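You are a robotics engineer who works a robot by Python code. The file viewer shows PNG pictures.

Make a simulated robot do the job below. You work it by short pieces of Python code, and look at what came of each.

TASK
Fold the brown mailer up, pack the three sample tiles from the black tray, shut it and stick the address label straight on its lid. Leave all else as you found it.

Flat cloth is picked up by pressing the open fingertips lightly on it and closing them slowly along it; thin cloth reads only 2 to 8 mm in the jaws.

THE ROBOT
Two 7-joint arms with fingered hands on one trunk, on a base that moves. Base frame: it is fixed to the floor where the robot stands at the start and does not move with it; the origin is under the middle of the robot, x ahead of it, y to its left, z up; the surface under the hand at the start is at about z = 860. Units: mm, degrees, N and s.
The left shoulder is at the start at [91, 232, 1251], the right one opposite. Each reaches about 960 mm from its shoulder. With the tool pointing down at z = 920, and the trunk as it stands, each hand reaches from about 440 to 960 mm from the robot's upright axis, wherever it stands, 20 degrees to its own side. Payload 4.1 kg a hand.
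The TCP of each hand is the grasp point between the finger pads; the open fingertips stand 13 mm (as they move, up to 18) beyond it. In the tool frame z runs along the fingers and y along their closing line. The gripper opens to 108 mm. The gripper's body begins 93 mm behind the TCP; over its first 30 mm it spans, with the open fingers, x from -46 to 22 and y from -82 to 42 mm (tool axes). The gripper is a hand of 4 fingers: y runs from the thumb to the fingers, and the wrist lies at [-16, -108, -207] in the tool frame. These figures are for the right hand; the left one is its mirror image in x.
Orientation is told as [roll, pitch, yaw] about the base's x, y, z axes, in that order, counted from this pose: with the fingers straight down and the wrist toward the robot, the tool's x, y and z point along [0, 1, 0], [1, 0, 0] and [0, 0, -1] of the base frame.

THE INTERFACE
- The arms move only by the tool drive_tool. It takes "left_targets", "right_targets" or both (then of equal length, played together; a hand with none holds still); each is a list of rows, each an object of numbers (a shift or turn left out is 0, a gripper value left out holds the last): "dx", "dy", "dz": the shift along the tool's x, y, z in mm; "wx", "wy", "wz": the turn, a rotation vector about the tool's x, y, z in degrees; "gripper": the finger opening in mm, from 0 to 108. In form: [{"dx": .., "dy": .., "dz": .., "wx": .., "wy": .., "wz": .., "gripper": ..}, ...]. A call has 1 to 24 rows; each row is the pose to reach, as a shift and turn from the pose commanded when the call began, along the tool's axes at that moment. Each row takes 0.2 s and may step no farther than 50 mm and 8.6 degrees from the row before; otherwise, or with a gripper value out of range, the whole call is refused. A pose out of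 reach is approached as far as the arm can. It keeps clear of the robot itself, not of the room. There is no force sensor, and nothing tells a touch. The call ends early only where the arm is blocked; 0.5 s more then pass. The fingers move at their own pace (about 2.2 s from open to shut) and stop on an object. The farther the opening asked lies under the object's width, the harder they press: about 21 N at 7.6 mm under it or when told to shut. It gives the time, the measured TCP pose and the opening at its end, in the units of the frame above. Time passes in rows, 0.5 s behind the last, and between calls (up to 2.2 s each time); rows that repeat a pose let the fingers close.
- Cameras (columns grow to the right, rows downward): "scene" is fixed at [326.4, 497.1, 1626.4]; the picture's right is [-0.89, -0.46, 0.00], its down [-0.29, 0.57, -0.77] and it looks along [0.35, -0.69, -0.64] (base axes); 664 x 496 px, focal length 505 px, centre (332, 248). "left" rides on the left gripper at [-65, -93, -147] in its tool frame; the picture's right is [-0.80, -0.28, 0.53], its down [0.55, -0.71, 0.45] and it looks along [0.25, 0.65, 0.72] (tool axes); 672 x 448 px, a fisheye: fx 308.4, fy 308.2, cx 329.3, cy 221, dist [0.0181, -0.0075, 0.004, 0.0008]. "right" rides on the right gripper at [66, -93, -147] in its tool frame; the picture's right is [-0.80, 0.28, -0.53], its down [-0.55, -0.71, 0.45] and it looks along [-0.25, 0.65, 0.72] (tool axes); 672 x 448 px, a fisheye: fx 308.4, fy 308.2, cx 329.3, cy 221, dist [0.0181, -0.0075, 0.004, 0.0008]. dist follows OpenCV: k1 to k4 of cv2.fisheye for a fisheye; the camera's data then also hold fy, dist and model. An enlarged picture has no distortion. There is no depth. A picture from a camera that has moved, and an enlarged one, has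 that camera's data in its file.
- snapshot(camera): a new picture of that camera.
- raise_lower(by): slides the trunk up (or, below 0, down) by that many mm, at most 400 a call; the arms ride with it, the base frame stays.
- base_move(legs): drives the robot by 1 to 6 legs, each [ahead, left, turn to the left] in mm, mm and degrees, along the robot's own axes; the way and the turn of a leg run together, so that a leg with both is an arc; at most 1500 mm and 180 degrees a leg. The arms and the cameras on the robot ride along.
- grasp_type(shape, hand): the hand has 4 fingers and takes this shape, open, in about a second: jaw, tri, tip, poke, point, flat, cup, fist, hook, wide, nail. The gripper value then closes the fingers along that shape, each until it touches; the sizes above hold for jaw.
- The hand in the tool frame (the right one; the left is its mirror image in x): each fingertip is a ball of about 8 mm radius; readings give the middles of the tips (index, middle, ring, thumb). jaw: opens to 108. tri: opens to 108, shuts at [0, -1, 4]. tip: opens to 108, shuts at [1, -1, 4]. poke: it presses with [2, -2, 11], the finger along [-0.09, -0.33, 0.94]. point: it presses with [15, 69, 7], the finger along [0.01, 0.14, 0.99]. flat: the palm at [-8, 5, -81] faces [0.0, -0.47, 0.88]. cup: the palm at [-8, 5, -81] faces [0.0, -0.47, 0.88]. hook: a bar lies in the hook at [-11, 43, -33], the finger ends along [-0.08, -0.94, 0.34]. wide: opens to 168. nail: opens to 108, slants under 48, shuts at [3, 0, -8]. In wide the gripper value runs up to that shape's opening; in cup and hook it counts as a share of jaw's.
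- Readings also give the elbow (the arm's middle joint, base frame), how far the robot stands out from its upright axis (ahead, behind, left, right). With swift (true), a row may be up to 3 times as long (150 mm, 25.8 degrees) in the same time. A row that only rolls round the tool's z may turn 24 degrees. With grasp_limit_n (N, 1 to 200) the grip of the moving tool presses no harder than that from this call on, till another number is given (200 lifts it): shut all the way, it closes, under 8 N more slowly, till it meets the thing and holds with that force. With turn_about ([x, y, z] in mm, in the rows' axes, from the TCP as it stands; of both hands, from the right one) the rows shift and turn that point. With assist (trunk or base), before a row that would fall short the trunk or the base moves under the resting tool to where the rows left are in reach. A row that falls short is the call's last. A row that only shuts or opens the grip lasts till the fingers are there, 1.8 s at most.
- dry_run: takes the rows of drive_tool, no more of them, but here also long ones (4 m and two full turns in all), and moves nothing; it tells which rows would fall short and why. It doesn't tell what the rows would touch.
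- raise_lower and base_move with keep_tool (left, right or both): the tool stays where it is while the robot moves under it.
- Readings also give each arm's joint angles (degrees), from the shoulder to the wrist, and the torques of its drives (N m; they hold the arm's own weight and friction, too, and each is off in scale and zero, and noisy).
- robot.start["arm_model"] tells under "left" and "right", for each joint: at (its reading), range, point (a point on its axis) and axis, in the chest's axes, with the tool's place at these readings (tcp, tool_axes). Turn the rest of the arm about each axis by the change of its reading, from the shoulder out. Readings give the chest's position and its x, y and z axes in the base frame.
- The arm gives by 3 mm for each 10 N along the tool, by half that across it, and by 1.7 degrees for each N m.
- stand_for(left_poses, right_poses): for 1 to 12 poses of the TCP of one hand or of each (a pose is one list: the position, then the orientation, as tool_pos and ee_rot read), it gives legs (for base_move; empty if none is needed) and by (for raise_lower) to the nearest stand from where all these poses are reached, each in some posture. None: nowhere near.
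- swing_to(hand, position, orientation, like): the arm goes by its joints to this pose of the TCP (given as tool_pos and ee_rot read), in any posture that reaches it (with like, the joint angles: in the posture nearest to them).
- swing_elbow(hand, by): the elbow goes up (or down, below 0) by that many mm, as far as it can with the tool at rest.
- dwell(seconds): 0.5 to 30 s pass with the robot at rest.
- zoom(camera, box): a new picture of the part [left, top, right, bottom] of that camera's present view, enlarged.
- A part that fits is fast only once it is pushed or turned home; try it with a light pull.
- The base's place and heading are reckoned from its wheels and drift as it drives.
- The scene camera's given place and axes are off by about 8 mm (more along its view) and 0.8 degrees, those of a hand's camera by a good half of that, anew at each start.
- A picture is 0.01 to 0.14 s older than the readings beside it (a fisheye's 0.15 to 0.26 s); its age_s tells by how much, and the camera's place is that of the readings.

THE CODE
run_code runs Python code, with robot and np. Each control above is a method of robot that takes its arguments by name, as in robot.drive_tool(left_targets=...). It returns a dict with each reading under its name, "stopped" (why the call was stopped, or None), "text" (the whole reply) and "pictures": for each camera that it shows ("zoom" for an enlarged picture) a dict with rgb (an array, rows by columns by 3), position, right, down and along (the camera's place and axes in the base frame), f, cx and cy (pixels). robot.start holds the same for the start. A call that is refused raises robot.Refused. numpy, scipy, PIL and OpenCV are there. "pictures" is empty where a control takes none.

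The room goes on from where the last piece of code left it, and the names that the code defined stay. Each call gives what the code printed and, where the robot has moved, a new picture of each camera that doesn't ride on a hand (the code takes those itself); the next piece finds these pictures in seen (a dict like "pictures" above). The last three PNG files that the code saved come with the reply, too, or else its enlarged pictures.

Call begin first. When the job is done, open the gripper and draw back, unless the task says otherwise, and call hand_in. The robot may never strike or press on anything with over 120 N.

Request:
begin()

```text
The code runs in /workdir/runs/start0.
time: 0.0
left_tool_pos: [649.4, -90.5, 1096.7]
left_ee_rot: [0.1, 0.1, 0.1]
left_width: 107.8
left_shape: jaw
left_fingertips: [[-8.9, 60.3, 3.8], [9.5, 61.4, 3.7], [28.8, 61.9, -0.2], [7.5, -61.3, 1.9]]
left_joint angles: [100.0, 28.3, -75.8, 81.8, -113.2, 80.9, -103.3]
left_joint torques: [29.9, 3.83, 5.26, 0.11, -0.38, 0.17, 0.0]
left_elbow: [465.6, 251.6, 1335.3]
right_tool_pos: [450.8, -503.9, 1110.0]
right_ee_rot: [0.0, 0.0, 0.0]
right_width: 107.6
right_shape: jaw
right_fingertips: [[9.7, 60.9, 3.9], [-9.8, 62.5, 3.3], [-28.5, 62.3, 0.2], [-6.9, -61.2, 1.9]]
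right_joint angles: [5.9, 145.4, -46.5, 130.6, 31.9, 3.8, 94.2]
right_joint torques: [6.76, 15.38, 4.18, -4.84, 0.1, 0.06, 0.06]
right_elbow: [72.0, -477.3, 1528.5]
trunk travel left (down, up): [-733.0, 207.0]
robot x, y, heading: [-2.3, 2.5, -0.3]
stands out: [731.0, 289.0, 321.0, 579.0]
chest position: [3.0, -3.2, 1226.9]
chest axes: [[1.0, 0.0, -0.0035], [0.0, 1.0, 0.0019], [0.0035, -0.0019, 1.0]]
at 0 s; pictures: scene
```

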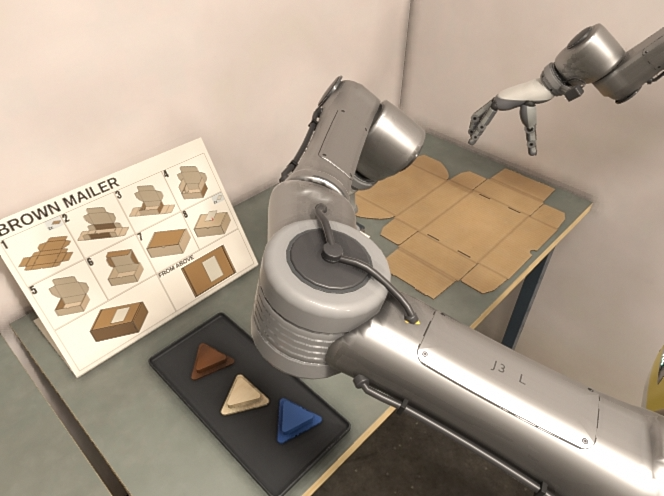

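```python
from PIL import Image
import cv2, json
def save(p,name):
    Image.fromarray(p['rgb']).save(name)
r=robot.zoom(camera='scene',box=[0,130,270,380]); save(r['pictures']['zoom'],'card.png'); print(r['pictures']['zoom']['rgb'].shape)
for c in ['left','right']:
    r=robot.snapshot(camera=c); save(r['pictures'][c],c+'.png'); print({k:v for k,v in r['pictures'][c].items() if k!='rgb'})
print(robot.start.keys()); print(robot.start['arm_model'])
```

```text
(496, 664, 3)
{'position': array([ 555.9, -155.7, 1246.2]), 'right': array([-0.2843, -0.7971, -0.5326]), 'down': array([-0.7061,  0.5499, -0.4461]), 'along': array([ 0.6485,  0.2493, -0.7192]), 'f': 308.4, 'cx': 329.3, 'cy': 221.0, 'fy': 308.2, 'dist': array([ 0.0181, -0.0075,  0.004 ,  0.0008]), 'model': 'fisheye', 'age_s': 0.177}
{'position': array([ 356.3, -438.7, 1257.2]), 'right': array([ 0.283 , -0.7986,  0.5311]), 'down': array([-0.7068, -0.548 , -0.4473]), 'along': array([ 0.6483, -0.2488, -0.7195]), 'f': 308.4, 'cx': 329.3, 'cy': 221.0, 'fy': 308.2, 'dist': array([ 0.0181, -0.0075,  0.004 ,  0.0008]), 'model': 'fisheye', 'age_s': 0.188}
dict_keys(['stopped', 'text', 'time', 'left_tool_pos', 'left_ee_rot', 'left_width', 'left_shape', 'left_fingertips', 'left_joint angles', 'left_joint torques', 'left_elbow', 'right_tool_pos', 'right_ee_rot', 'right_width', 'right_shape', 'right_fingertips', 'right_joint angles', 'right_joint torques', 'right_elbow', 'trunk travel left (down, up)', 'robot x, y, heading', 'stands out', 'chest position', 'chest axes', 'pictures', 'arm_model'])
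{'left': {'at': [100.0, 28.3, -75.81, 81.85, -113.25, 80.87, -103.31], 'range': [[-66.0, 170.0], [-23.0, 147.0], [-147.0, 147.0], [2.0, 144.0], [-164.0, 164.0], [-115.0, 115.0], [-172.0, 172.0]], 'point': [[65.8, 168.0, 0.2], [87.1, 234.1, 24.5], [198.0, 249.5, 50.1], [461.3, 254.2, 109.3], [520.0, 161.4, 117.9], [531.8, -69.4, 82.8], [565.1, -69.6, 39.0]], 'axis': [[0.001, -0.9559, -0.2937], [-0.177, -0.2892, 0.9408], [-0.9656, -0.1341, -0.2229], [0.2183, 0.0481, -0.9747], [-0.277, 0.9608, -0.0146], [0.7736, 0.232, 0.5896], [-0.6066, 0.0023, 0.795]], 'slides': [False, False, False, False, False, False, False], 'tcp': [641.2, -86.2, -123.5], 'tool_axes': [[0.0, 1.0, -0.0029], [1.0, 0.0001, 0.006], [0.006, -0.0029, -1.0]]}, 'right': {'at': [5.93, 145.44, -46.49, 130.65, 31.91, 3.76, 94.22], 'range': [[-66.0, 170.0], [-23.0, 147.0], [-147.0, 147.0], [2.0, 144.0], [-164.0, 164.0], [-115.0, 115.0], [-172.0, 172.0]], 'point': [[65.8, -163.3, 0.8], [68.0, -236.9, 1.1], [60.3, -301.9, 95.4], [65.9, -472.0, 304.9], [143.9, -504.6, 234.1], [332.2, -515.0, 96.1], [365.6, -515.1, 52.3]], 'axis': [[-0.001, -0.9548, 0.2973], [-0.9943, -0.0307, -0.1021], [-0.0668, -0.5666, 0.8213], [0.664, 0.5891, 0.4605], [0.6086, -0.068, -0.7906], [0.7933, 0.0745, 0.6043], [0.6061, -0.0025, -0.7954]], 'slides': [False, False, False, False, False, False, False], 'tcp': [441.6, -499.4, -110.3], 'tool_axes': [[0.0007, 1.0, -0.0026], [1.0, -0.0007, 0.0054], [0.0054, -0.0026, -1.0]]}}
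at 0 s; pictures: card.png, left.png, right.png
```

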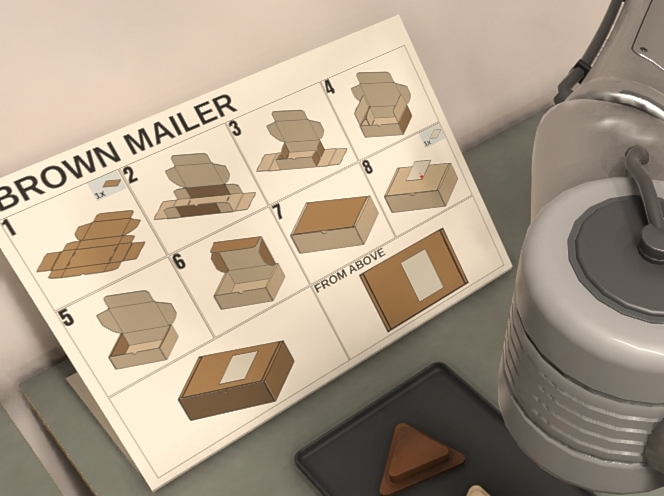

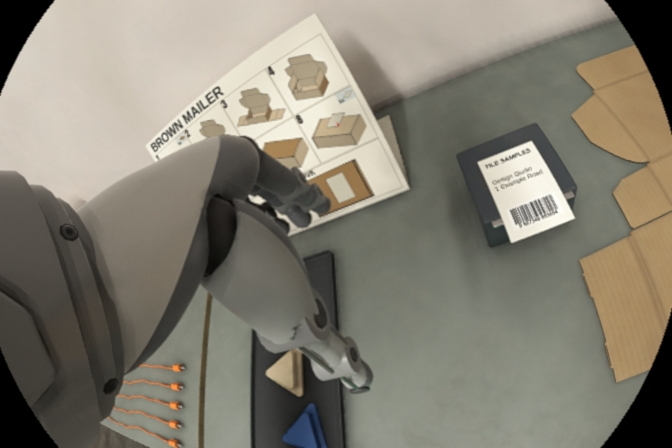

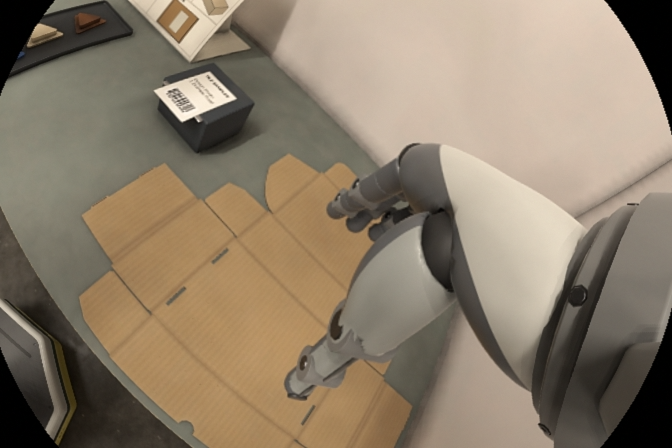

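```python
r=robot.zoom(camera='scene',box=[0,185,125,278]); save(r['pictures']['zoom'],'c1.png')
r=robot.zoom(camera='scene',box=[115,150,240,243]); save(r['pictures']['zoom'],'c2.png')
r=robot.zoom(camera='scene',box=[20,235,160,345]); save(r['pictures']['zoom'],'c3.png')
```

```text
at 0 s; pictures: c1.png, c2.png, c3.png
```

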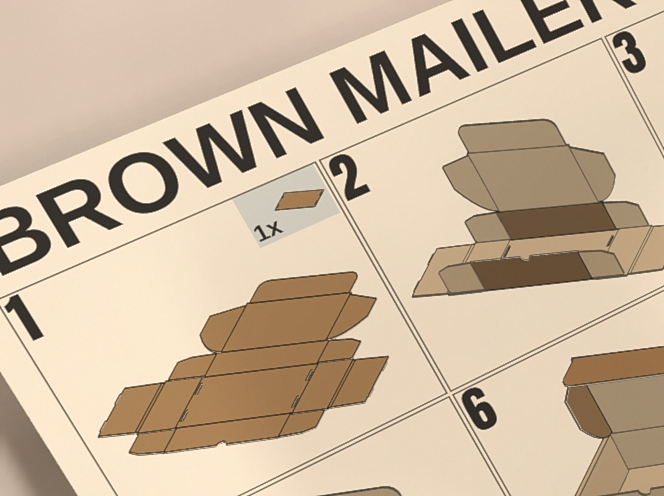

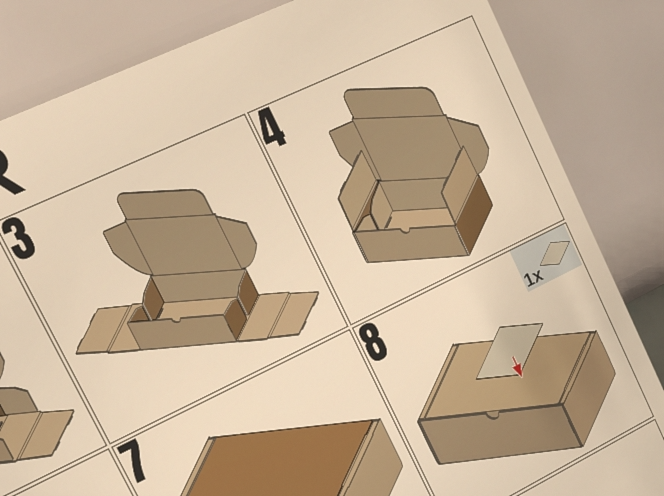

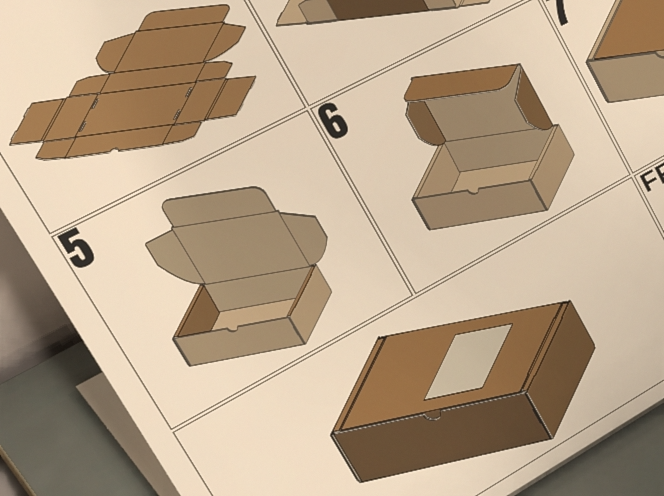

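```python
r=robot.zoom(camera='scene',box=[130,195,260,305]); save(r['pictures']['zoom'],'c1.png')
r=robot.zoom(camera='scene',box=[345,135,595,322]); save(r['pictures']['zoom'],'c2.png')
r=robot.zoom(camera='left',box=[430,100,610,260]); save(r['pictures']['zoom'],'c3.png')
```

```text
at 0 s; pictures: c1.png, c2.png, c3.png
```

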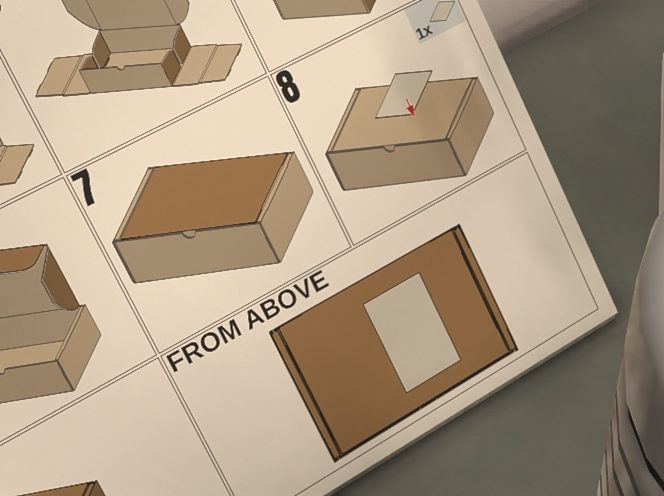

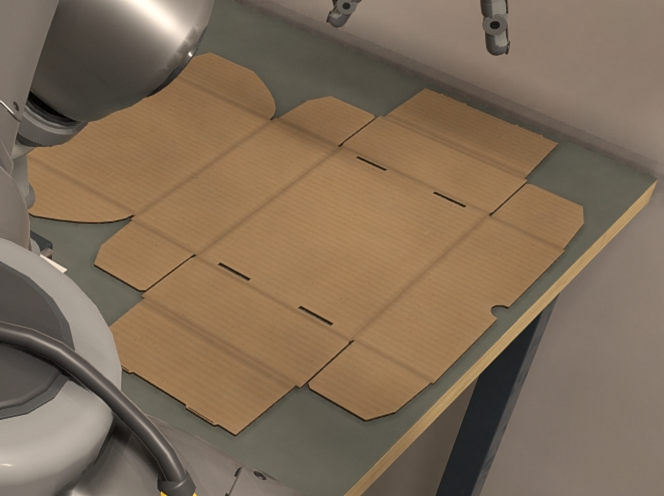

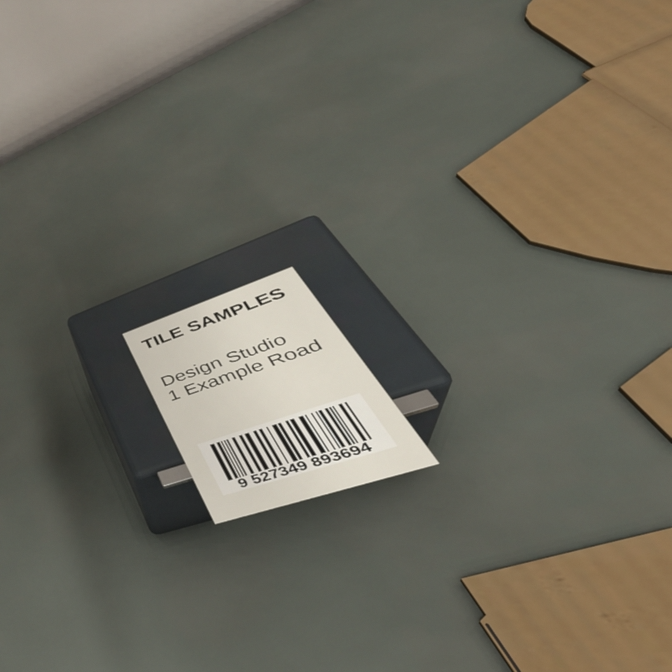

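```python
from scipy.spatial.transform import Rotation as Rot, Slerp
import time
R0=np.array([[0,1,0],[1,0,0],[0,0,-1.]]).T
def rpy2R(e): return Rot.from_euler('xyz',e,degrees=True).as_matrix()@R0
def R2rpy(R): return Rot.from_matrix(R@R0.T).as_euler('xyz',degrees=True)
def proj(p,P):
    P=np.atleast_2d(np.array(P,float)); d=P-p['position']
    x=d@p['right'];y=d@p['down'];z=d@p['along']
    if p.get('model')=='fisheye':
        r=np.hypot(x,y)+1e-9; th=np.arctan2(r,z); k=p['dist']
        td=th*(1+k[0]*th**2+k[1]*th**4+k[2]*th**6+k[3]*th**8)
        return np.stack([p['cx']+p['f']*td*x/r,p['cy']+p['fy']*td*y/r],-1)
    z=np.where(z>1e-6,z,1e-6)
    return np.stack([p['cx']+p['f']*x/z,p['cy']+p.get('fy',p['f'])*y/z],-1)
def ray(p,uv):
    u,v=uv; a=(u-p['cx'])/p['f']; b=(v-p['cy'])/p.get('fy',p['f'])
    if p.get('model')=='fisheye':
        td=np.hypot(a,b)+1e-12; k=p['dist']; th=td
        for _ in range(20): th=td/(1+k[0]*th**2+k[1]*th**4+k[2]*th**6+k[3]*th**8)
        d=np.sin(th)*(a/td*p['right']+b/td*p['down'])+np.cos(th)*p['along']
    else: d=a*p['right']+b*p['down']+p['along']
    return d/np.linalg.norm(d)
def hit(p,uv,z):
    d=ray(p,uv); return p['position']+d*(z-p['position'][2])/d[2]
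def tri(obs):
    A=np.zeros((3,3));b=np.zeros(3)
    for p,uv in obs:
        d=ray(p,uv);M=np.eye(3)-np.outer(d,d);A+=M;b+=M@p['position']
    X=np.linalg.solve(A,b)
    return X,[float(np.linalg.norm(np.cross(X-p['position'],ray(p,uv)))) for p,uv in obs]
def rect(p,xr,yr,z,s=1.5,grid=50):
    # picture: up=+x, left=+y
    xs=np.arange(xr[1],xr[0],-1/s); ys=np.arange(yr[1],yr[0],-1/s)
    Y,X=np.meshgrid(ys,xs); P=np.stack([X.ravel(),Y.ravel(),np.full(X.size,z)],-1)
    uv=proj(p,P).reshape(X.shape+(2,)).astype(np.float32)
    im=cv2.remap(p['rgb'],uv[...,0],uv[...,1],cv2.INTER_CUBIC)
    if grid:
        ov=im.copy()
        for x in np.arange(np.ceil(xr[0]/grid)*grid,xr[1],grid):
            r=int(round((xr[1]-x)*s)); cv2.line(ov,(0,r),(im.shape[1],r),(0,255,255),1)
        for y in np.arange(np.ceil(yr[0]/grid)*grid,yr[1],grid):
            c=int(round((yr[1]-y)*s)); cv2.line(ov,(c,0),(c,im.shape[0]),(0,255,255),1)
        im=cv2.addWeighted(ov,.25,im,.75,0)
        for x in np.arange(np.ceil(xr[0]/grid)*grid,xr[1],grid):
            cv2.putText(im,'%d'%x,(2,int((xr[1]-x)*s)-2),0,.4,(255,255,0),1)
        for y in np.arange(np.ceil(yr[0]/grid)*grid,yr[1],grid):
            cv2.putText(im,'%d'%y,(int((yr[1]-y)*s)+2,12),0,.4,(255,255,0),1)
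    return im
def sv(im,n): Image.fromarray(im).save(n)
def snap(c): return robot.snapshot(camera=c)['pictures'][c]
def zoom(c,box): return robot.zoom(camera=c,box=[int(b) for b in box])['pictures']['zoom']
S0=snap('scene');L0=snap('left');Rr0=snap('right')
sv(rect(S0,(250,1050),(-900,400),860,s=0.9,grid=100),'a.png')
sv(rect(Rr0,(300,950),(-850,-100),860,s=1.3),'b.png')
sv(rect(L0,(300,1050),(-550,400),860,s=1.1),'c.png')
import datetime
```

```text
at 0 s; pictures: a.png, b.png, c.png
```

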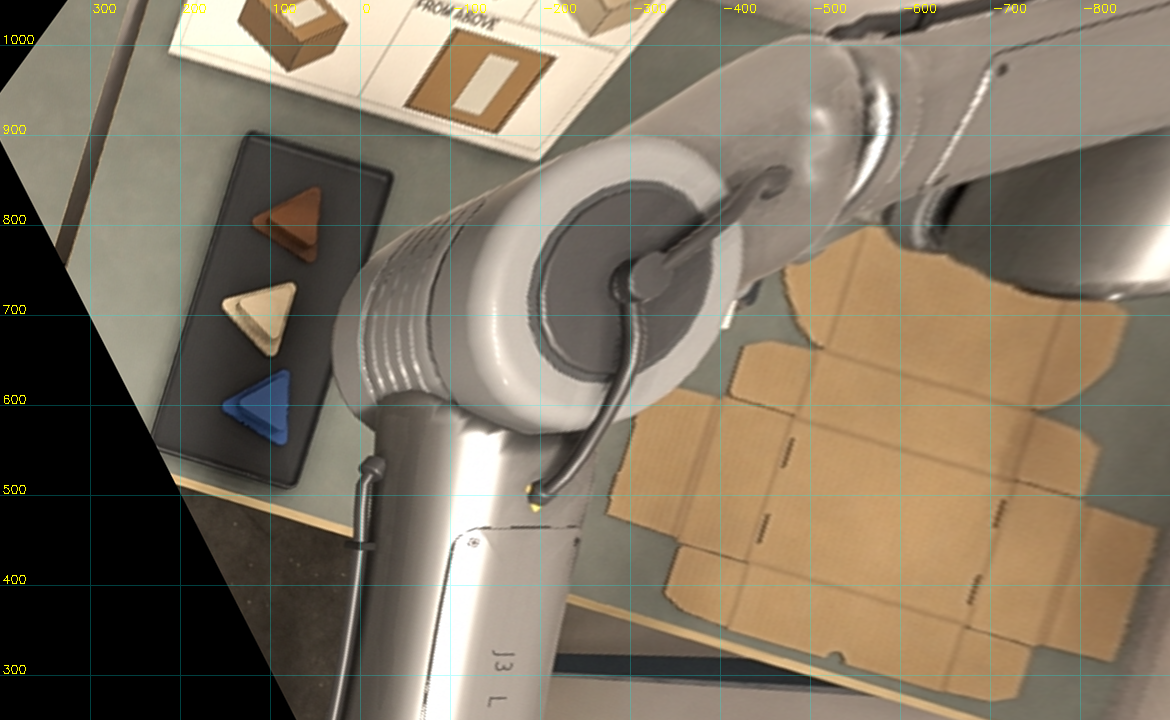

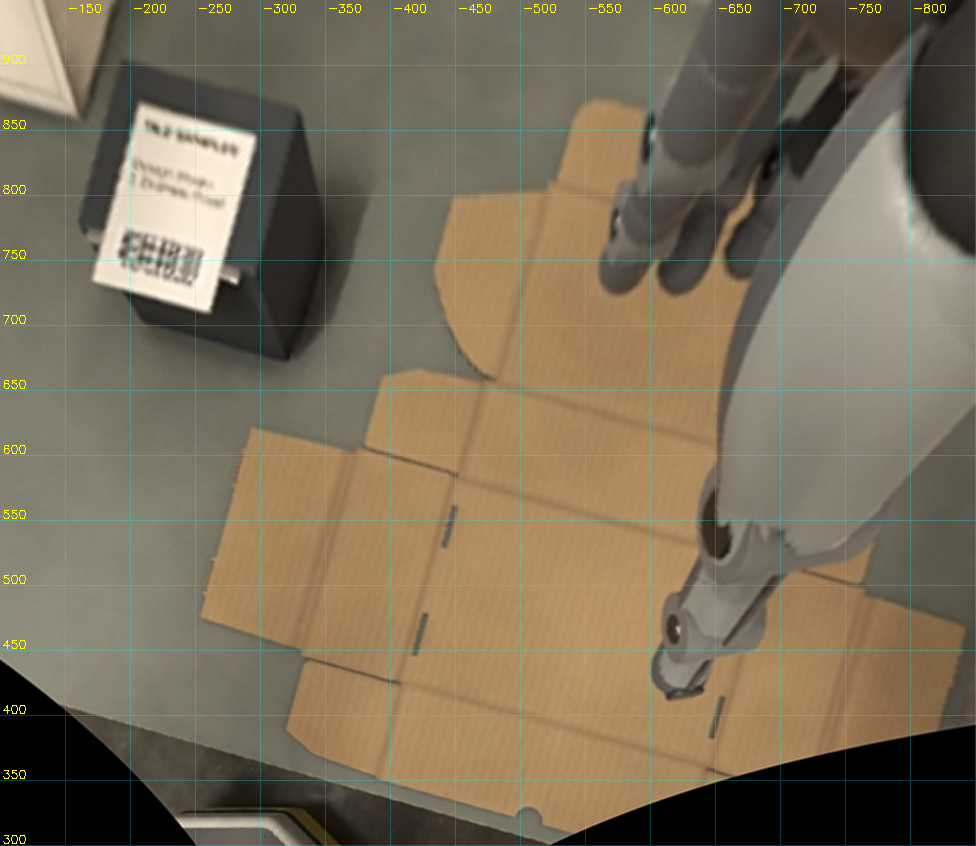

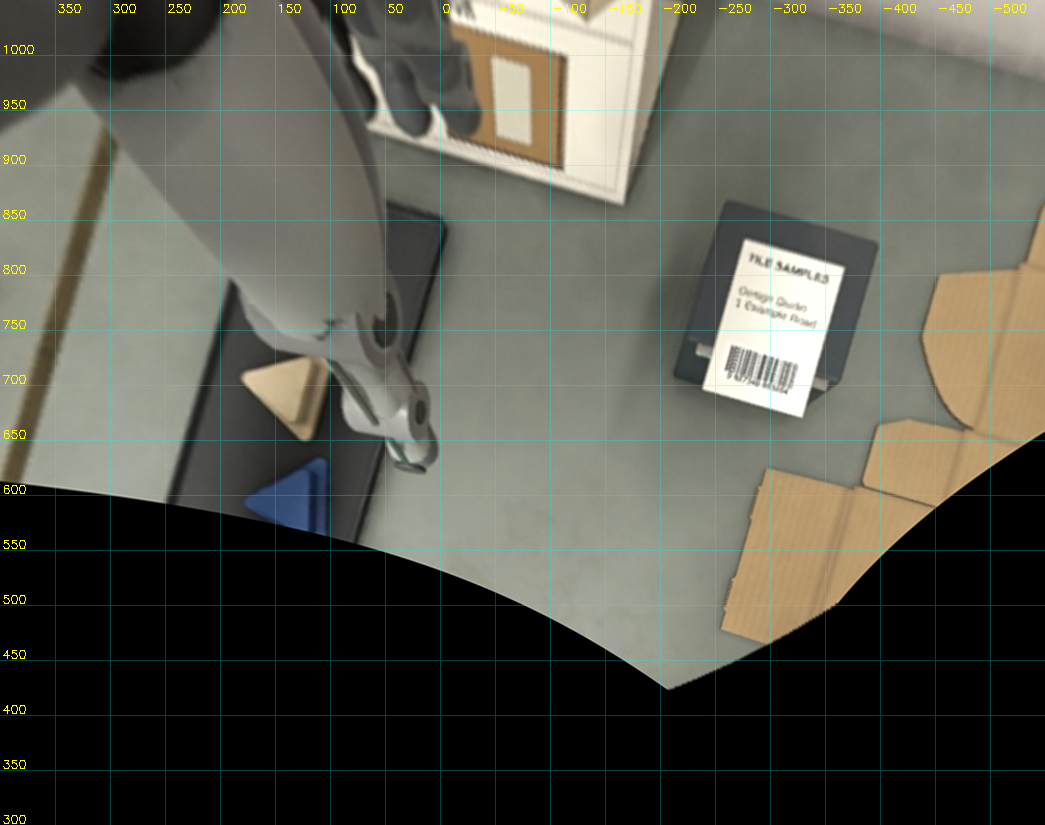

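```python
ST={'r':robot.start}
CMD={}
def sync(r=None,hands=('left','right')):
    r=r or ST['r']
    for h in hands: CMD[h]=[np.array(r[h+'_tool_pos'],float),rpy2R(r[h+'_ee_rot']),None]
sync()
GR={'left':108,'right':108}
def meas(h):
    r=ST['r']; return np.array(r[h+'_tool_pos'],float),rpy2R(r[h+'_ee_rot'])
for uv in [(593,203),(480,320),(305,493),(405,105),(500,150),(30,320)]:
    print(uv,hit(S0,uv,860).round())
z=zoom('scene',[500,130,664,330]); save(z,'a.png')
z=zoom('scene',[440,200,664,496]); save(z,'b.png')
z=zoom('right',[380,60,672,448]); save(z,'c.png')
```

```text
(593, 203) [ 213. -809.  860.]
(480, 320) [ 375. -258.  860.]
(305, 493) [521. 206. 860.]
(405, 105) [  880. -1164.   860.]
(500, 150) [ 499. -986.  860.]
(30, 320) [1188.  157.  860.]
at 0 s; pictures: a.png, b.png, c.png
```

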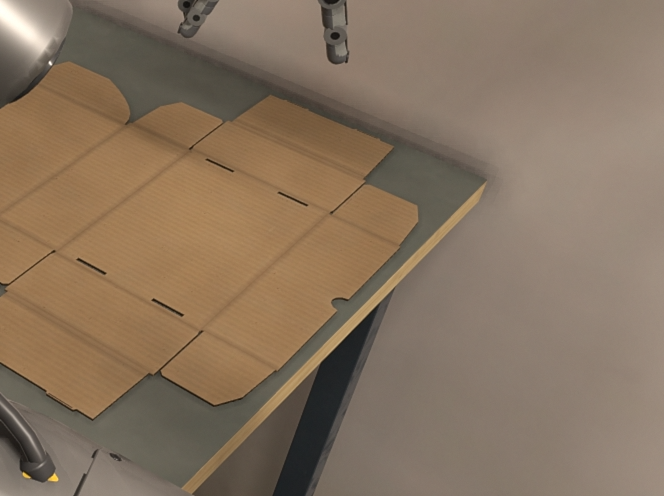

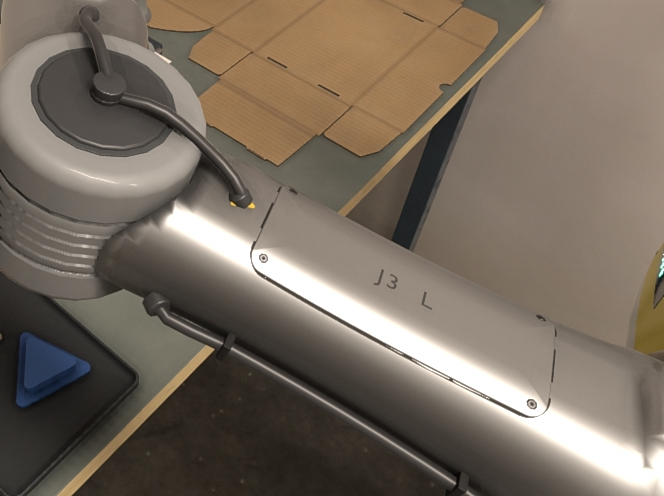

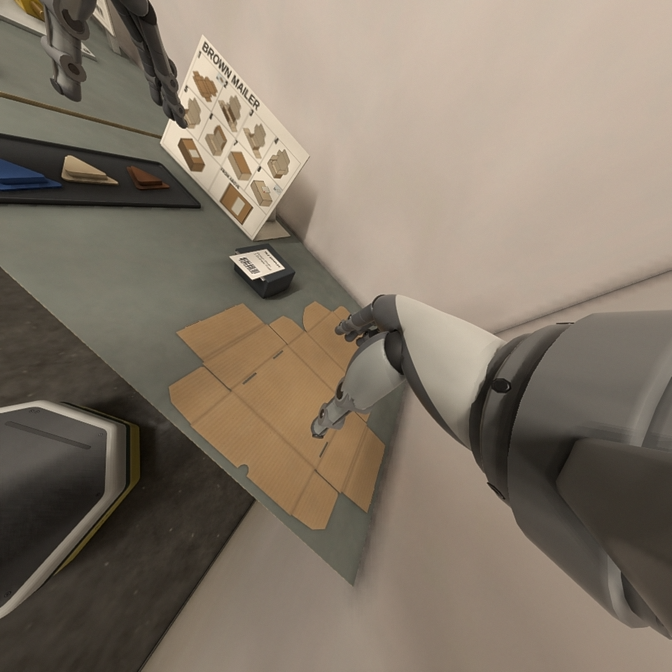

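```python
HEAD=-16.8
def Rz(a): return Rot.from_euler('z',a,degrees=True).as_matrix()
def Ry(a): return Rot.from_euler('y',a,degrees=True).as_matrix()
def Rx(a): return Rot.from_euler('x',a,degrees=True).as_matrix()
RW=Rz(HEAD); OW=np.array([0,0,860.])
def toW(p): return RW.T@(np.array(p,float)-OW)
def toB(p): return RW@np.array(p,float)+OW
def picW(p):
    q=dict(p); q['position']=toW(p['position'])
    for k in('right','down','along'): q[k]=RW.T@np.array(p[k],float)
    return q
def meas(h,r=None):
    r=r or ST['r']; return toW(r[h+'_tool_pos']),RW.T@rpy2R(r[h+'_ee_rot'])
def sync(hands=('left','right')):
    for h in hands: CMD[h]=meas(h)
sync()
def ori(roll=0,pitch=0,yaw=0): return rpy2R([roll,pitch,yaw])
def snap(c): 
    r=robot.snapshot(camera=c); return picW(r['pictures'][c])
def zoom(c,box): return picW(robot.zoom(camera=c,box=[int(round(b)) for b in box])['pictures']['zoom'])
def status(hands=('left','right')):
    r=ST['r']
    for h in hands:
        p,R=meas(h); e=p-CMD[h][0]; ea=Rot.from_matrix(R@CMD[h][1].T).as_rotvec(degrees=True)
        print(h[0].upper(),p.round(1),R2rpy(R).round(1),'w',r[h+'_width'],r[h+'_shape'],'err',e.round(1),ea.round(1),'elb',toW(r[h+'_elbow']).round(),'q',np.round(r[h+'_joint angles']).astype(int).tolist())
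def mkrow(h,pose,base=None):
    p0,R0_=base or CMD[h]; p,R,g=pose
    d=R0_.T@(p-p0); w=Rot.from_matrix(R0_.T@R).as_rotvec(degrees=True)
    row=dict(dx=float(d[0]),dy=float(d[1]),dz=float(d[2]),wx=float(w[0]),wy=float(w[1]),wz=float(w[2]))
    if g is not None: row['gripper']=float(g)
    return row
def play(left=None,right=None,**kw):
    n=len(left or right); i=0
    while i<n:
        a={}
        for h,l in(('left',left),('right',right)):
            if l: a[h+'_targets']=[mkrow(h,x) for x in l[i:i+24]]
        r=robot.drive_tool(**a,**kw); ST['r']=r
        for h,l in(('left',left),('right',right)):
            if l:
                x=l[i:i+24][-1]; CMD[h]=(x[0].copy(),x[1].copy())
                for y in l[i:i+24]:
                    if y[2] is not None: GR[h]=y[2]
        if r['stopped']:
            print('STOPPED:',r['stopped']); status([h for h,l in(('left',left),('right',right)) if l]); sync([h for h,l in(('left',left),('right',right)) if l]); return False
        i+=24
    return True
def nsteps(a,b,step,astep):
    return max(1,int(np.ceil(max(np.linalg.norm(b[0]-a[0])/step,np.degrees(Rot.from_matrix(a[1].T@b[1]).magnitude())/astep)-1e-6)))
def interp(a,b,n):
    w=Rot.from_matrix(a[1].T@b[1]).as_rotvec()
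    return [(a[0]+(b[0]-a[0])*k/n,a[1]@Rot.from_rotvec(w*k/n).as_matrix(),b[2]) for k in range(1,n+1)]
def norm_wp(w,prev):
    if w is None: return (prev[0],prev[1],None)
    if not isinstance(w,tuple): w=(w,)
    p=prev[0] if w[0] is None else np.array(w[0],float)
    R=prev[1] if len(w)<2 or w[1] is None else w[1]
    return (p,R,w[2] if len(w)>2 else None)
def plan(L=None,R=None,step=25,astep=6):
    W={'left':L,'right':R}; hs=[h for h in W if W[h]]
    prev={h:CMD[h] for h in hs}; out={h:[] for h in hs}
    for i in range(max(len(W[h]) for h in hs)):
        cur={h:norm_wp(W[h][i] if i<len(W[h]) else None,prev[h]) for h in hs}
        n=max(nsteps(prev[h],cur[h],step,astep) for h in hs)
        for h in hs: out[h]+=interp(prev[h],cur[h],n)
        prev=cur
    return out
def go(L=None,R=None,step=25,astep=6,**kw):
    return play(**plan(L,R,step,astep),**kw)
def dry(L=None,R=None):
    a={}
    for h,l in(('left',L),('right',R)):
        if l:
            prev=CMD[h]; rows=[]
            for w in l:
                prev=norm_wp(w,prev); rows.append(mkrow(h,prev))
            a[h+'_targets']=rows
    return robot.dry_run(**a)
def grip(h,g,n=2,**kw): return play(**{h:[(CMD[h][0],CMD[h][1],g)]*n},**kw)
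def shape(h,s): ST['r']=robot.grasp_type(shape=s,hand=h)
S0w,L0w,R0w=picW(S0),picW(L0),picW(Rr0)
sv(rect(S0w,(400,1200),(-750,500),0,s=0.8,grid=100),'a.png')
sv(rect(R0w,(400,1200),(-750,500),0,s=0.8,grid=100),'b.png')
status()
print(dry(L=[([600,300,250],ori(0,0,-30))])['text'])
```

```text
L [647.8 101.1 236.7] [ 0.1  0.1 16.9] w 107.8 jaw err [0. 0. 0.] [0. 0. 0.] elb [373. 375. 475.] q [100, 28, -76, 82, -113, 81, -103]
R [ 577.2 -352.1  250. ] [ 0.   0.  16.8] w 107.6 jaw err [0. 0. 0.] [0. 0. 0.] elb [ 207. -436.  668.] q [6, 145, -46, 131, 32, 4, 94]
left hand would fall short: row 1 (row 1: joint 7 at its end (1 is at the shoulder); short by 16.0 mm and 4.0 degrees; another posture of the arm reaches the last pose; with assist the robot looks for a place from which the rows are in reach)
left fingertips at the last pose, as now bent (base frame): [[695.0, 64.0, 1108.0], [709.0, 77.0, 1108.0], [722.0, 89.0, 1112.0], [623.0, 164.0, 1110.0]]
at 0 s; pictures: scene, a.png, b.png
```

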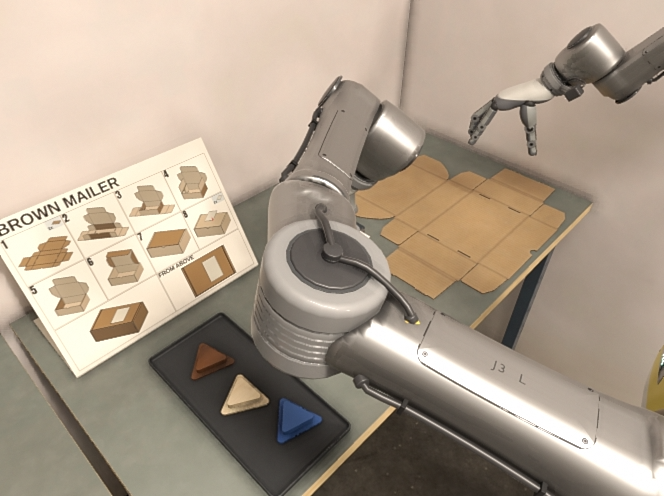

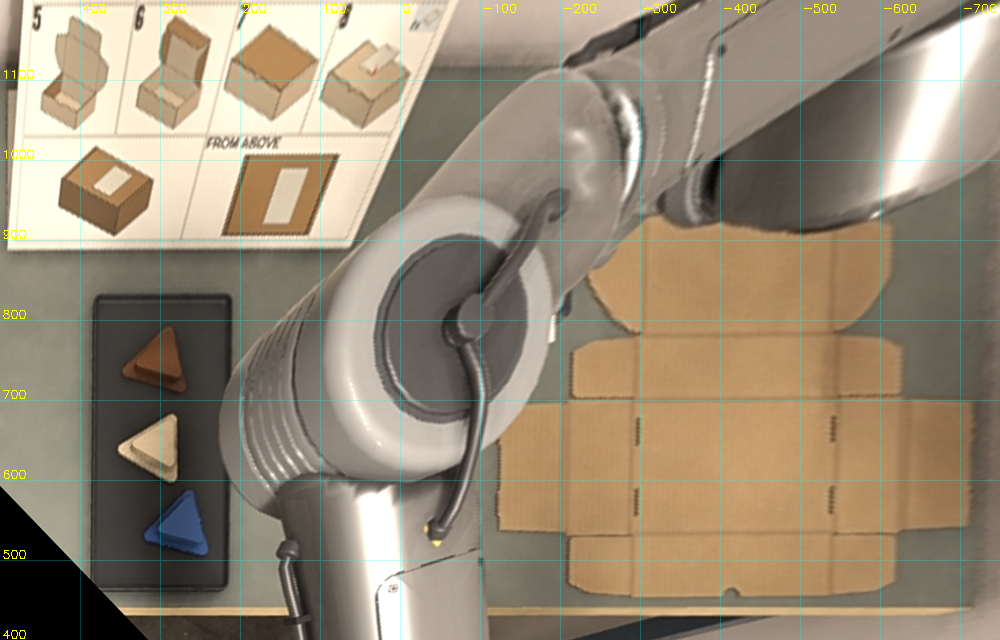

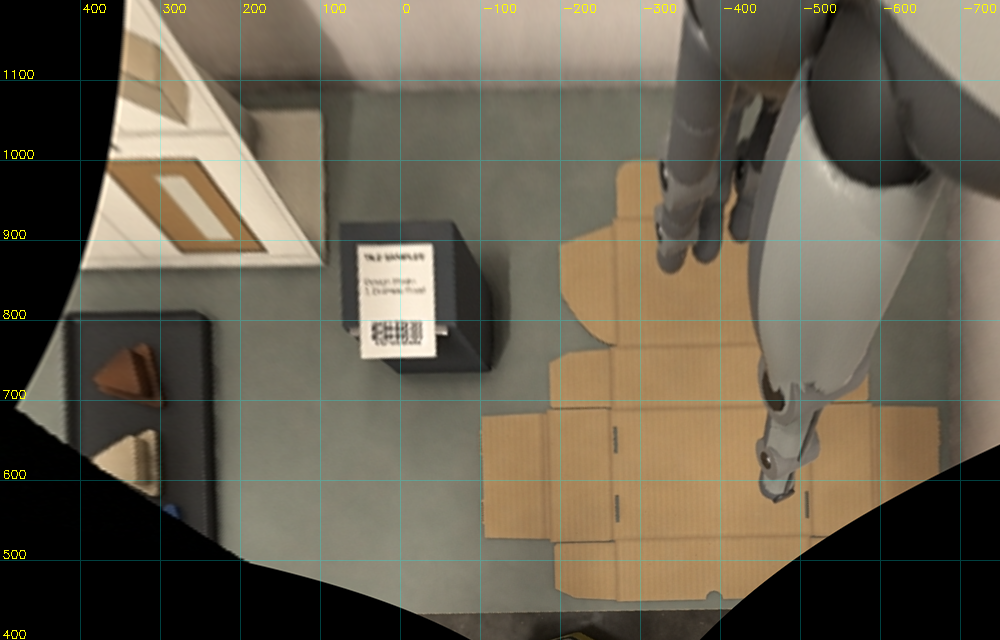

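```python
from scipy.optimize import least_squares
AM=robot.start['arm_model']
def chest(r=None):
    r=r or ST['r']; return toW(r['chest position']),RW.T@np.array(r['chest axes']).T
def fk(h,q,ch=None):
    m=AM[h]; cp,cR=ch or chest()
    R=np.eye(3);t=np.zeros(3);pts=[]
    for i in range(7):
        a=np.array(m['axis'][i]);a=a/np.linalg.norm(a);p=np.array(m['point'][i])
        pts.append(cp+cR@(R@p+t))
        Ri=Rot.from_rotvec(a*np.radians(q[i]-m['at'][i])).as_matrix()
        t=R@(p-Ri@p)+t; R=R@Ri
    return cp+cR@(R@np.array(m['tcp'])+t), cR@R@np.array(m['tool_axes']).T, np.array(pts)
for h in('left','right'):
    p,R,pts=fk(h,ST['r'][h+'_joint angles']); print(p.round(1),R2rpy(R).round(1),meas(h)[0].round(1)); print(pts.round())
def ik(h,p,R,q0,ch=None,w=0.02):
    rg=np.array(AM[h]['range']); q0=np.clip(np.array(q0,float),rg[:,0]+1,rg[:,1]-1)
    def f(q):
        pp,RR,_=fk(h,q,ch); return np.r_[pp-p,3*Rot.from_matrix(RR@R.T).as_rotvec(degrees=True),w*(q-q0)]
    s=least_squares(f,q0,bounds=(rg[:,0],rg[:,1]),max_nfev=60)
    return s.x,np.linalg.norm(s.fun[:6])
def margin(h,q):
    rg=np.array(AM[h]['range']); return np.minimum(q-rg[:,0],rg[:,1]-q).min()
def iks(h,p,R,ch=None,n=14,seed=0):
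    rg=np.array(AM[h]['range']); rs=np.random.RandomState(seed); out=[]
    for _ in range(n):
        q,e=ik(h,np.array(p,float),R,rg[:,0]+(rg[:,1]-rg[:,0])*(.15+.7*rs.rand(7)),ch)
        if e<1.5: out.append(q)
    out.sort(key=lambda q:-margin(h,q))
    for q in out: print('  ',q.round().astype(int).tolist(),'m',round(margin(h,q)),'elb',fk(h,q,ch)[2][3].round())
    return out
t=time.time()
for dz in (0,190):
    ch=(np.array([-80,-80,367.+dz]),np.eye(3))
    print('dz',dz,'R'); iks('right',[560,-300,40],ori(0,0,30),ch,n=8)
    print('L'); iks('left',[560,-100,40],ori(0,0,-50),ch,n=8)
print(time.time()-t)
```

```text
[642.1 100.8 241.1] [-0.1 -0.1 16.9] [647.8 101.1 236.7]
[[ 18. 178. 367.]
 [ 20. 247. 392.]
 [121. 294. 417.]
 [372. 374. 475.]
 [455. 303. 483.]
 [533.  85. 448.]
 [565.  95. 404.]]
[ 570.6 -352.8  253.9] [-0.  -0.1 16.8] [ 577.2 -352.1  250. ]
[[ 114. -140.  367.]
 [ 137. -209.  367.]
 [ 149. -274.  461.]
 [ 205. -435.  671.]
 [ 288. -444.  599.]
 [ 471. -400.  461.]
 [ 503. -390.  417.]]
dz 0 R
   [31, 44, -31, 112, 45, -73, 20] m 32 elb [ 203. -551.  147.]
   [32, 45, -32, 112, 45, -72, 20] m 32 elb [ 203. -554.  151.]
   [92, 63, -127, 109, 21, -18, 90] m 20 elb [ 290. -561.  459.]
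   [96, 61, -134, 107, 10, -14, 104] m 13 elb [ 298. -547.  475.]
   [69, 66, -83, 93, -103, 35, -161] m 11 elb [ 266. -595.  370.]
   [59, 64, -67, 93, -107, 43, -164] m 8 elb [ 252. -602.  325.]
   [48, -23, 44, 102, -12, -103, -55] m 0 elb [ 246. -151.  128.]
L
   [47, 22, -46, 101, 42, -74, 16] m 41 elb [296. 244. 141.]
   [102, 33, -131, 97, 16, -10, 106] m 16 elb [378. 214. 472.]
   [86, 38, -97, 81, -94, 30, -164] m 8 elb [376. 265. 388.]
   [73, 38, -77, 82, -105, 43, -168] m 4 elb [363. 286. 319.]
   [46, 20, -29, 84, -133, 75, 172] m 0 elb [298. 234. 141.]
   [37, -23, 3, 93, 2, -97, -32] m 0 elb [201. -12.  94.]
dz 190 R
   [21, 29, -31, 91, 33, -56, 4] m 52 elb [ 152. -481.  250.]
   [19, 22, -6, 76, -139, 60, 152] m 20 elb [ 151. -451.  236.]
   [57, 51, -89, 74, -110, 19, -163] m 9 elb [ 284. -549.  450.]
   [52, 51, -81, 74, -111, 22, -167] m 5 elb [ 271. -555.  431.]
   [30, 42, -39, 74, -123, 43, 172] m 0 elb [ 198. -538.  321.]
   [38, -23, 50, 84, -6, -78, -63] m 0 elb [ 206. -166.  275.]
   [74, -23, 130, 90, 157, 69, 62] m 0 elb [ 298. -125.  406.]
   [72, -23, 109, 79, -28, -69, -94] m 0 elb [ 301. -130.  406.]
L
   [33, 11, -44, 79, 32, -57, -1] m 34 elb [224. 190. 251.]
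   [33, 8, -23, 64, -142, 57, 151] m 21 elb [227. 182. 253.]
   [77, 23, -126, 72, -3, -8, 112] m 21 elb [377. 203. 479.]
   [28, -23, 7, 72, 3, -71, -43] m 0 elb [165.  -1. 255.]
4.757424592971802
at 0 s; pictures: none, as the robot has not moved
```

```python
def lift(by,**kw):
    ST['r']=robot.raise_lower(by=by,**kw); sync(); print(ST['r']['stopped'],ST['r']['trunk travel left (down, up)'])
def swing(h,p,R,like=None):
    a={} if like is None else {'like':[float(x) for x in like]}
    ST['r']=robot.swing_to(hand=h,position=toB(p).tolist(),orientation=R2rpy(RW@R).tolist(),**a)
    if ST['r']['stopped']: print(ST['r']['stopped']); sync([h])
    else: CMD[h]=(np.array(p,float),R.copy())
def base(legs,**kw):
    ST['r']=robot.base_move(legs=legs,**kw); sync(); r=ST['r']; x,y,hd=r['robot x, y, heading']
    print(r['stopped'],'robot W',toW([x,y,860])[:2].round(),round(hd-HEAD,1),r['stands out'])
lift(170)
status()
p=np.array([520,330,300.]);R=ori(0,0,0)
q,e=ik('left',p,R,[33,11,-44,79,32,-57,-1]); print(q.round(),e,fk('left',q)[2].round())
q0=np.array(ST['r']['left_joint angles'])
for s in np.linspace(0,1,6): 
    pp,RR,pts=fk('left',q0+(q-q0)*s); print(pp.round(),pts[3].round(),pts[5].round())
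```

```text
None [-903.0, 37.0]
L [648.4  99.7 406.3] [ 0.1  0.1 16.9] w 107.8 jaw err [0. 0. 0.] [0. 0. 0.] elb [376. 377. 640.] q [100, 28, -76, 82, -113, 81, -103]
R [ 576.1 -353.5  420.3] [ 0.1  0.1 16.8] w 107.6 jaw err [0. 0. 0.] [0. 0. 0.] elb [ 205. -435.  838.] q [6, 145, -47, 130, 31, 4, 95]
[  33.   23.  -20.  126.   27. -108.   28.] 0.009371423827046388 [[ 20. 179. 535.]
 [ 10. 252. 539.]
 [ 58. 307. 450.]
 [199. 429. 255.]
 [278. 390. 321.]
 [412. 346. 507.]
 [445. 346. 463.]]
[644. 103. 410.] [374. 376. 643.] [535.  87. 616.]
[ 543. -108.  498.] [376. 398. 557.] [493.  92. 608.]
[555. -60. 706.] [358. 416. 471.] [469. 136. 611.]
[660. 154. 706.] [321. 428. 389.] [458. 205. 598.]
[668. 301. 496.] [268. 433. 316.] [444. 280. 561.]
[520. 330. 300.] [199. 429. 255.] [412. 346. 507.]
at 3 s; pictures: scene
```

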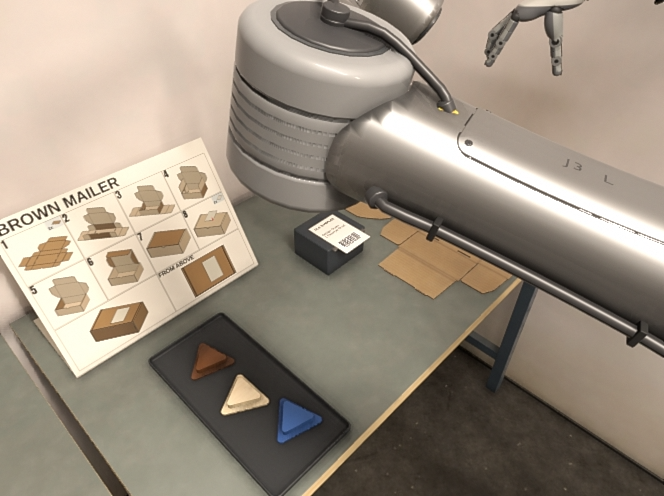

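```python
p=np.array([620,300,300.]);R=ori(0,-20,0)
q,e=ik('left',p,R,[33,11,-44,79,32,-57,-1]); print(q.round(),e)
try:
    swing('left',p,R,q)
except robot.Refused as ex: print('refused',ex)
status()
z=zoom('left',[0,0,672,448]); save(z,'a.png')
```

```text
[ 31.  14. -22. 115.   9. -81.  23.] 0.007518766625051176
L [621.9 299.5 297.8] [ -0.4 -19.9   0.1] w 107.7 jaw err [ 1.9 -0.5 -2.2] [-0.4  0.1 -0. ] elb [201. 510. 322.] q [40, 39, -45, 118, 16, -71, 52]
R [ 574.8 -352.6  420.9] [-0.   0.1 16.8] w 107.6 jaw err [-1.3  0.9  0.6] [-0.1 -0.   0. ] elb [ 205. -433.  838.] q [6, 145, -46, 130, 31, 4, 95]
at 6 s; pictures: scene, a.png
```

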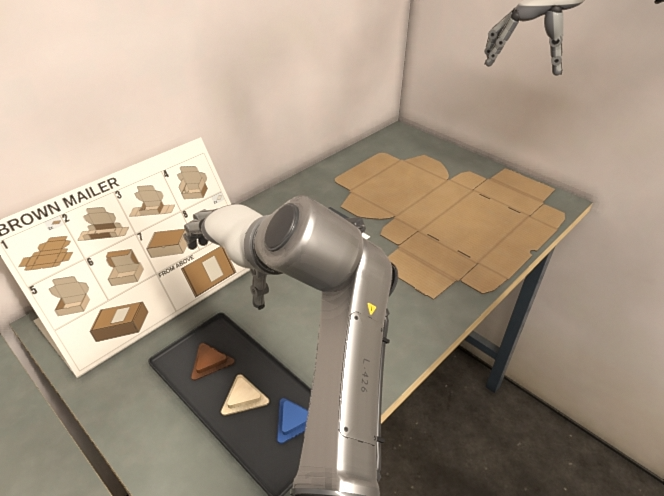

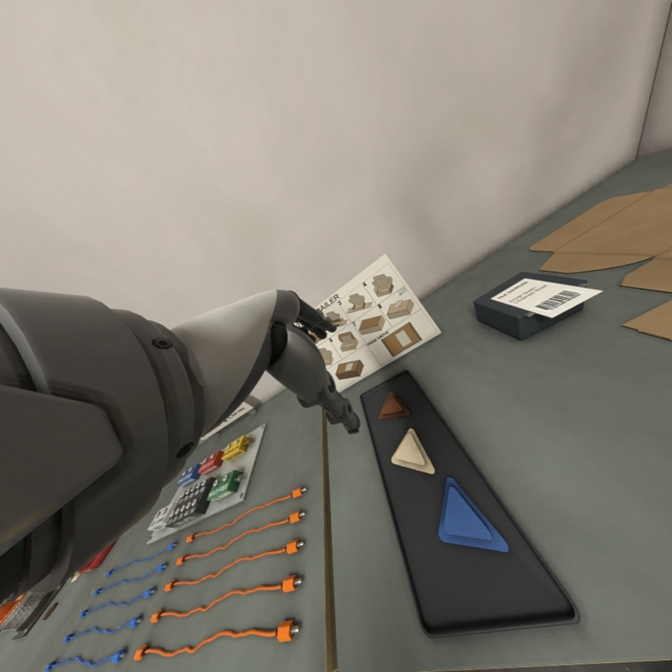

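```python
base([[-43,138,0],[0,0,-16.5]])
status()
p=np.array([540,-160,300.]);R=ori(0,-20,15)
q,e=ik('right',p,R,[31,14,-22,115,9,-81,23]); print(q.round(),e)
q0=np.array(ST['r']['right_joint angles'])
for s in np.linspace(0,1,7): 
    pp,RR,pts=fk('right',q0+(q-q0)*s); print(pp.round(),pts[3].round(),pts[5].round())
```

```text
None robot W [-78. 116.] 0.6 [756.0, 289.0, 508.0, 580.0]
L [600.9 226.7 299.1] [ -0.  -20.  -16.6] w 107.7 jaw err [0. 0. 0.] [0. 0. 0.] elb [255. 545. 326.] q [41, 39, -45, 118, 16, -71, 52]
R [ 372.1 -385.4  419.8] [0.2 0.1 0.2] w 107.6 jaw err [0. 0. 0.] [0. 0. 0.] elb [  -5. -361.  837.] q [6, 145, -46, 130, 31, 4, 95]
[ 17.  28.  -5. 128.  26. -81.  15.] 0.006467092698131498
[ 368. -382.  424.] [  -6. -358.  840.] [ 260. -399.  631.]
[ 422. -350.  379.] [   6. -443.  747.] [ 291. -383.  570.]
[ 472. -310.  355.] [  27. -493.  633.] [ 319. -352.  527.]
[ 511. -271.  345.] [  55. -500.  510.] [ 341. -316.  499.]
[ 537. -237.  339.] [  86. -466.  392.] [ 358. -281.  483.]
[ 547. -203.  325.] [ 116. -393.  293.] [ 370. -250.  471.]
[ 540. -160.  300.] [ 140. -289.  223.] [ 378. -220.  457.]
at 9 s; pictures: scene
```

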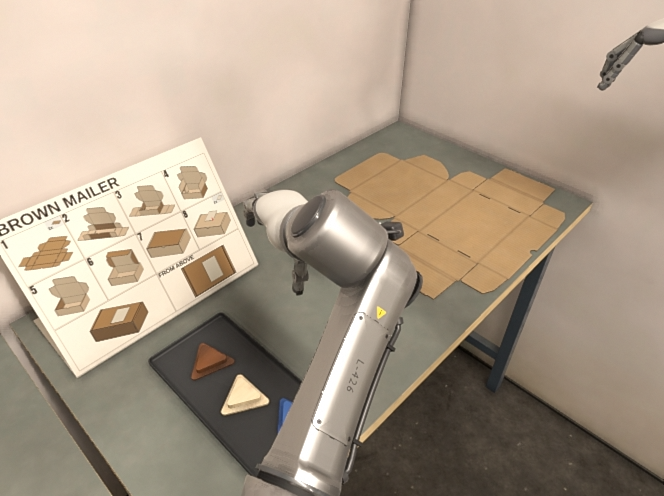

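```python
swing('right',p,R,q); status(); print(ST['r']['stands out'])
save(snap('right'),'a.png'); save(snap('left'),'b.png')
```

```text
L [600.1 226.4 299.1] [ -0.1 -20.  -16.6] w 107.7 jaw err [-0.9 -0.3  0. ] [-0.1  0.  -0. ] elb [253. 547. 328.] q [40, 39, -45, 118, 16, -71, 52]
R [ 540.4 -161.5  299.8] [ -0.2 -19.8  15. ] w 107.6 jaw err [ 0.4 -1.5 -0.2] [-0.2  0.1 -0.1] elb [ 128. -421.  336.] q [19, 55, -24, 130, 27, -63, 42]
[756.0, 289.0, 509.0, 622.0]
at 13 s; pictures: scene, a.png, b.png
```

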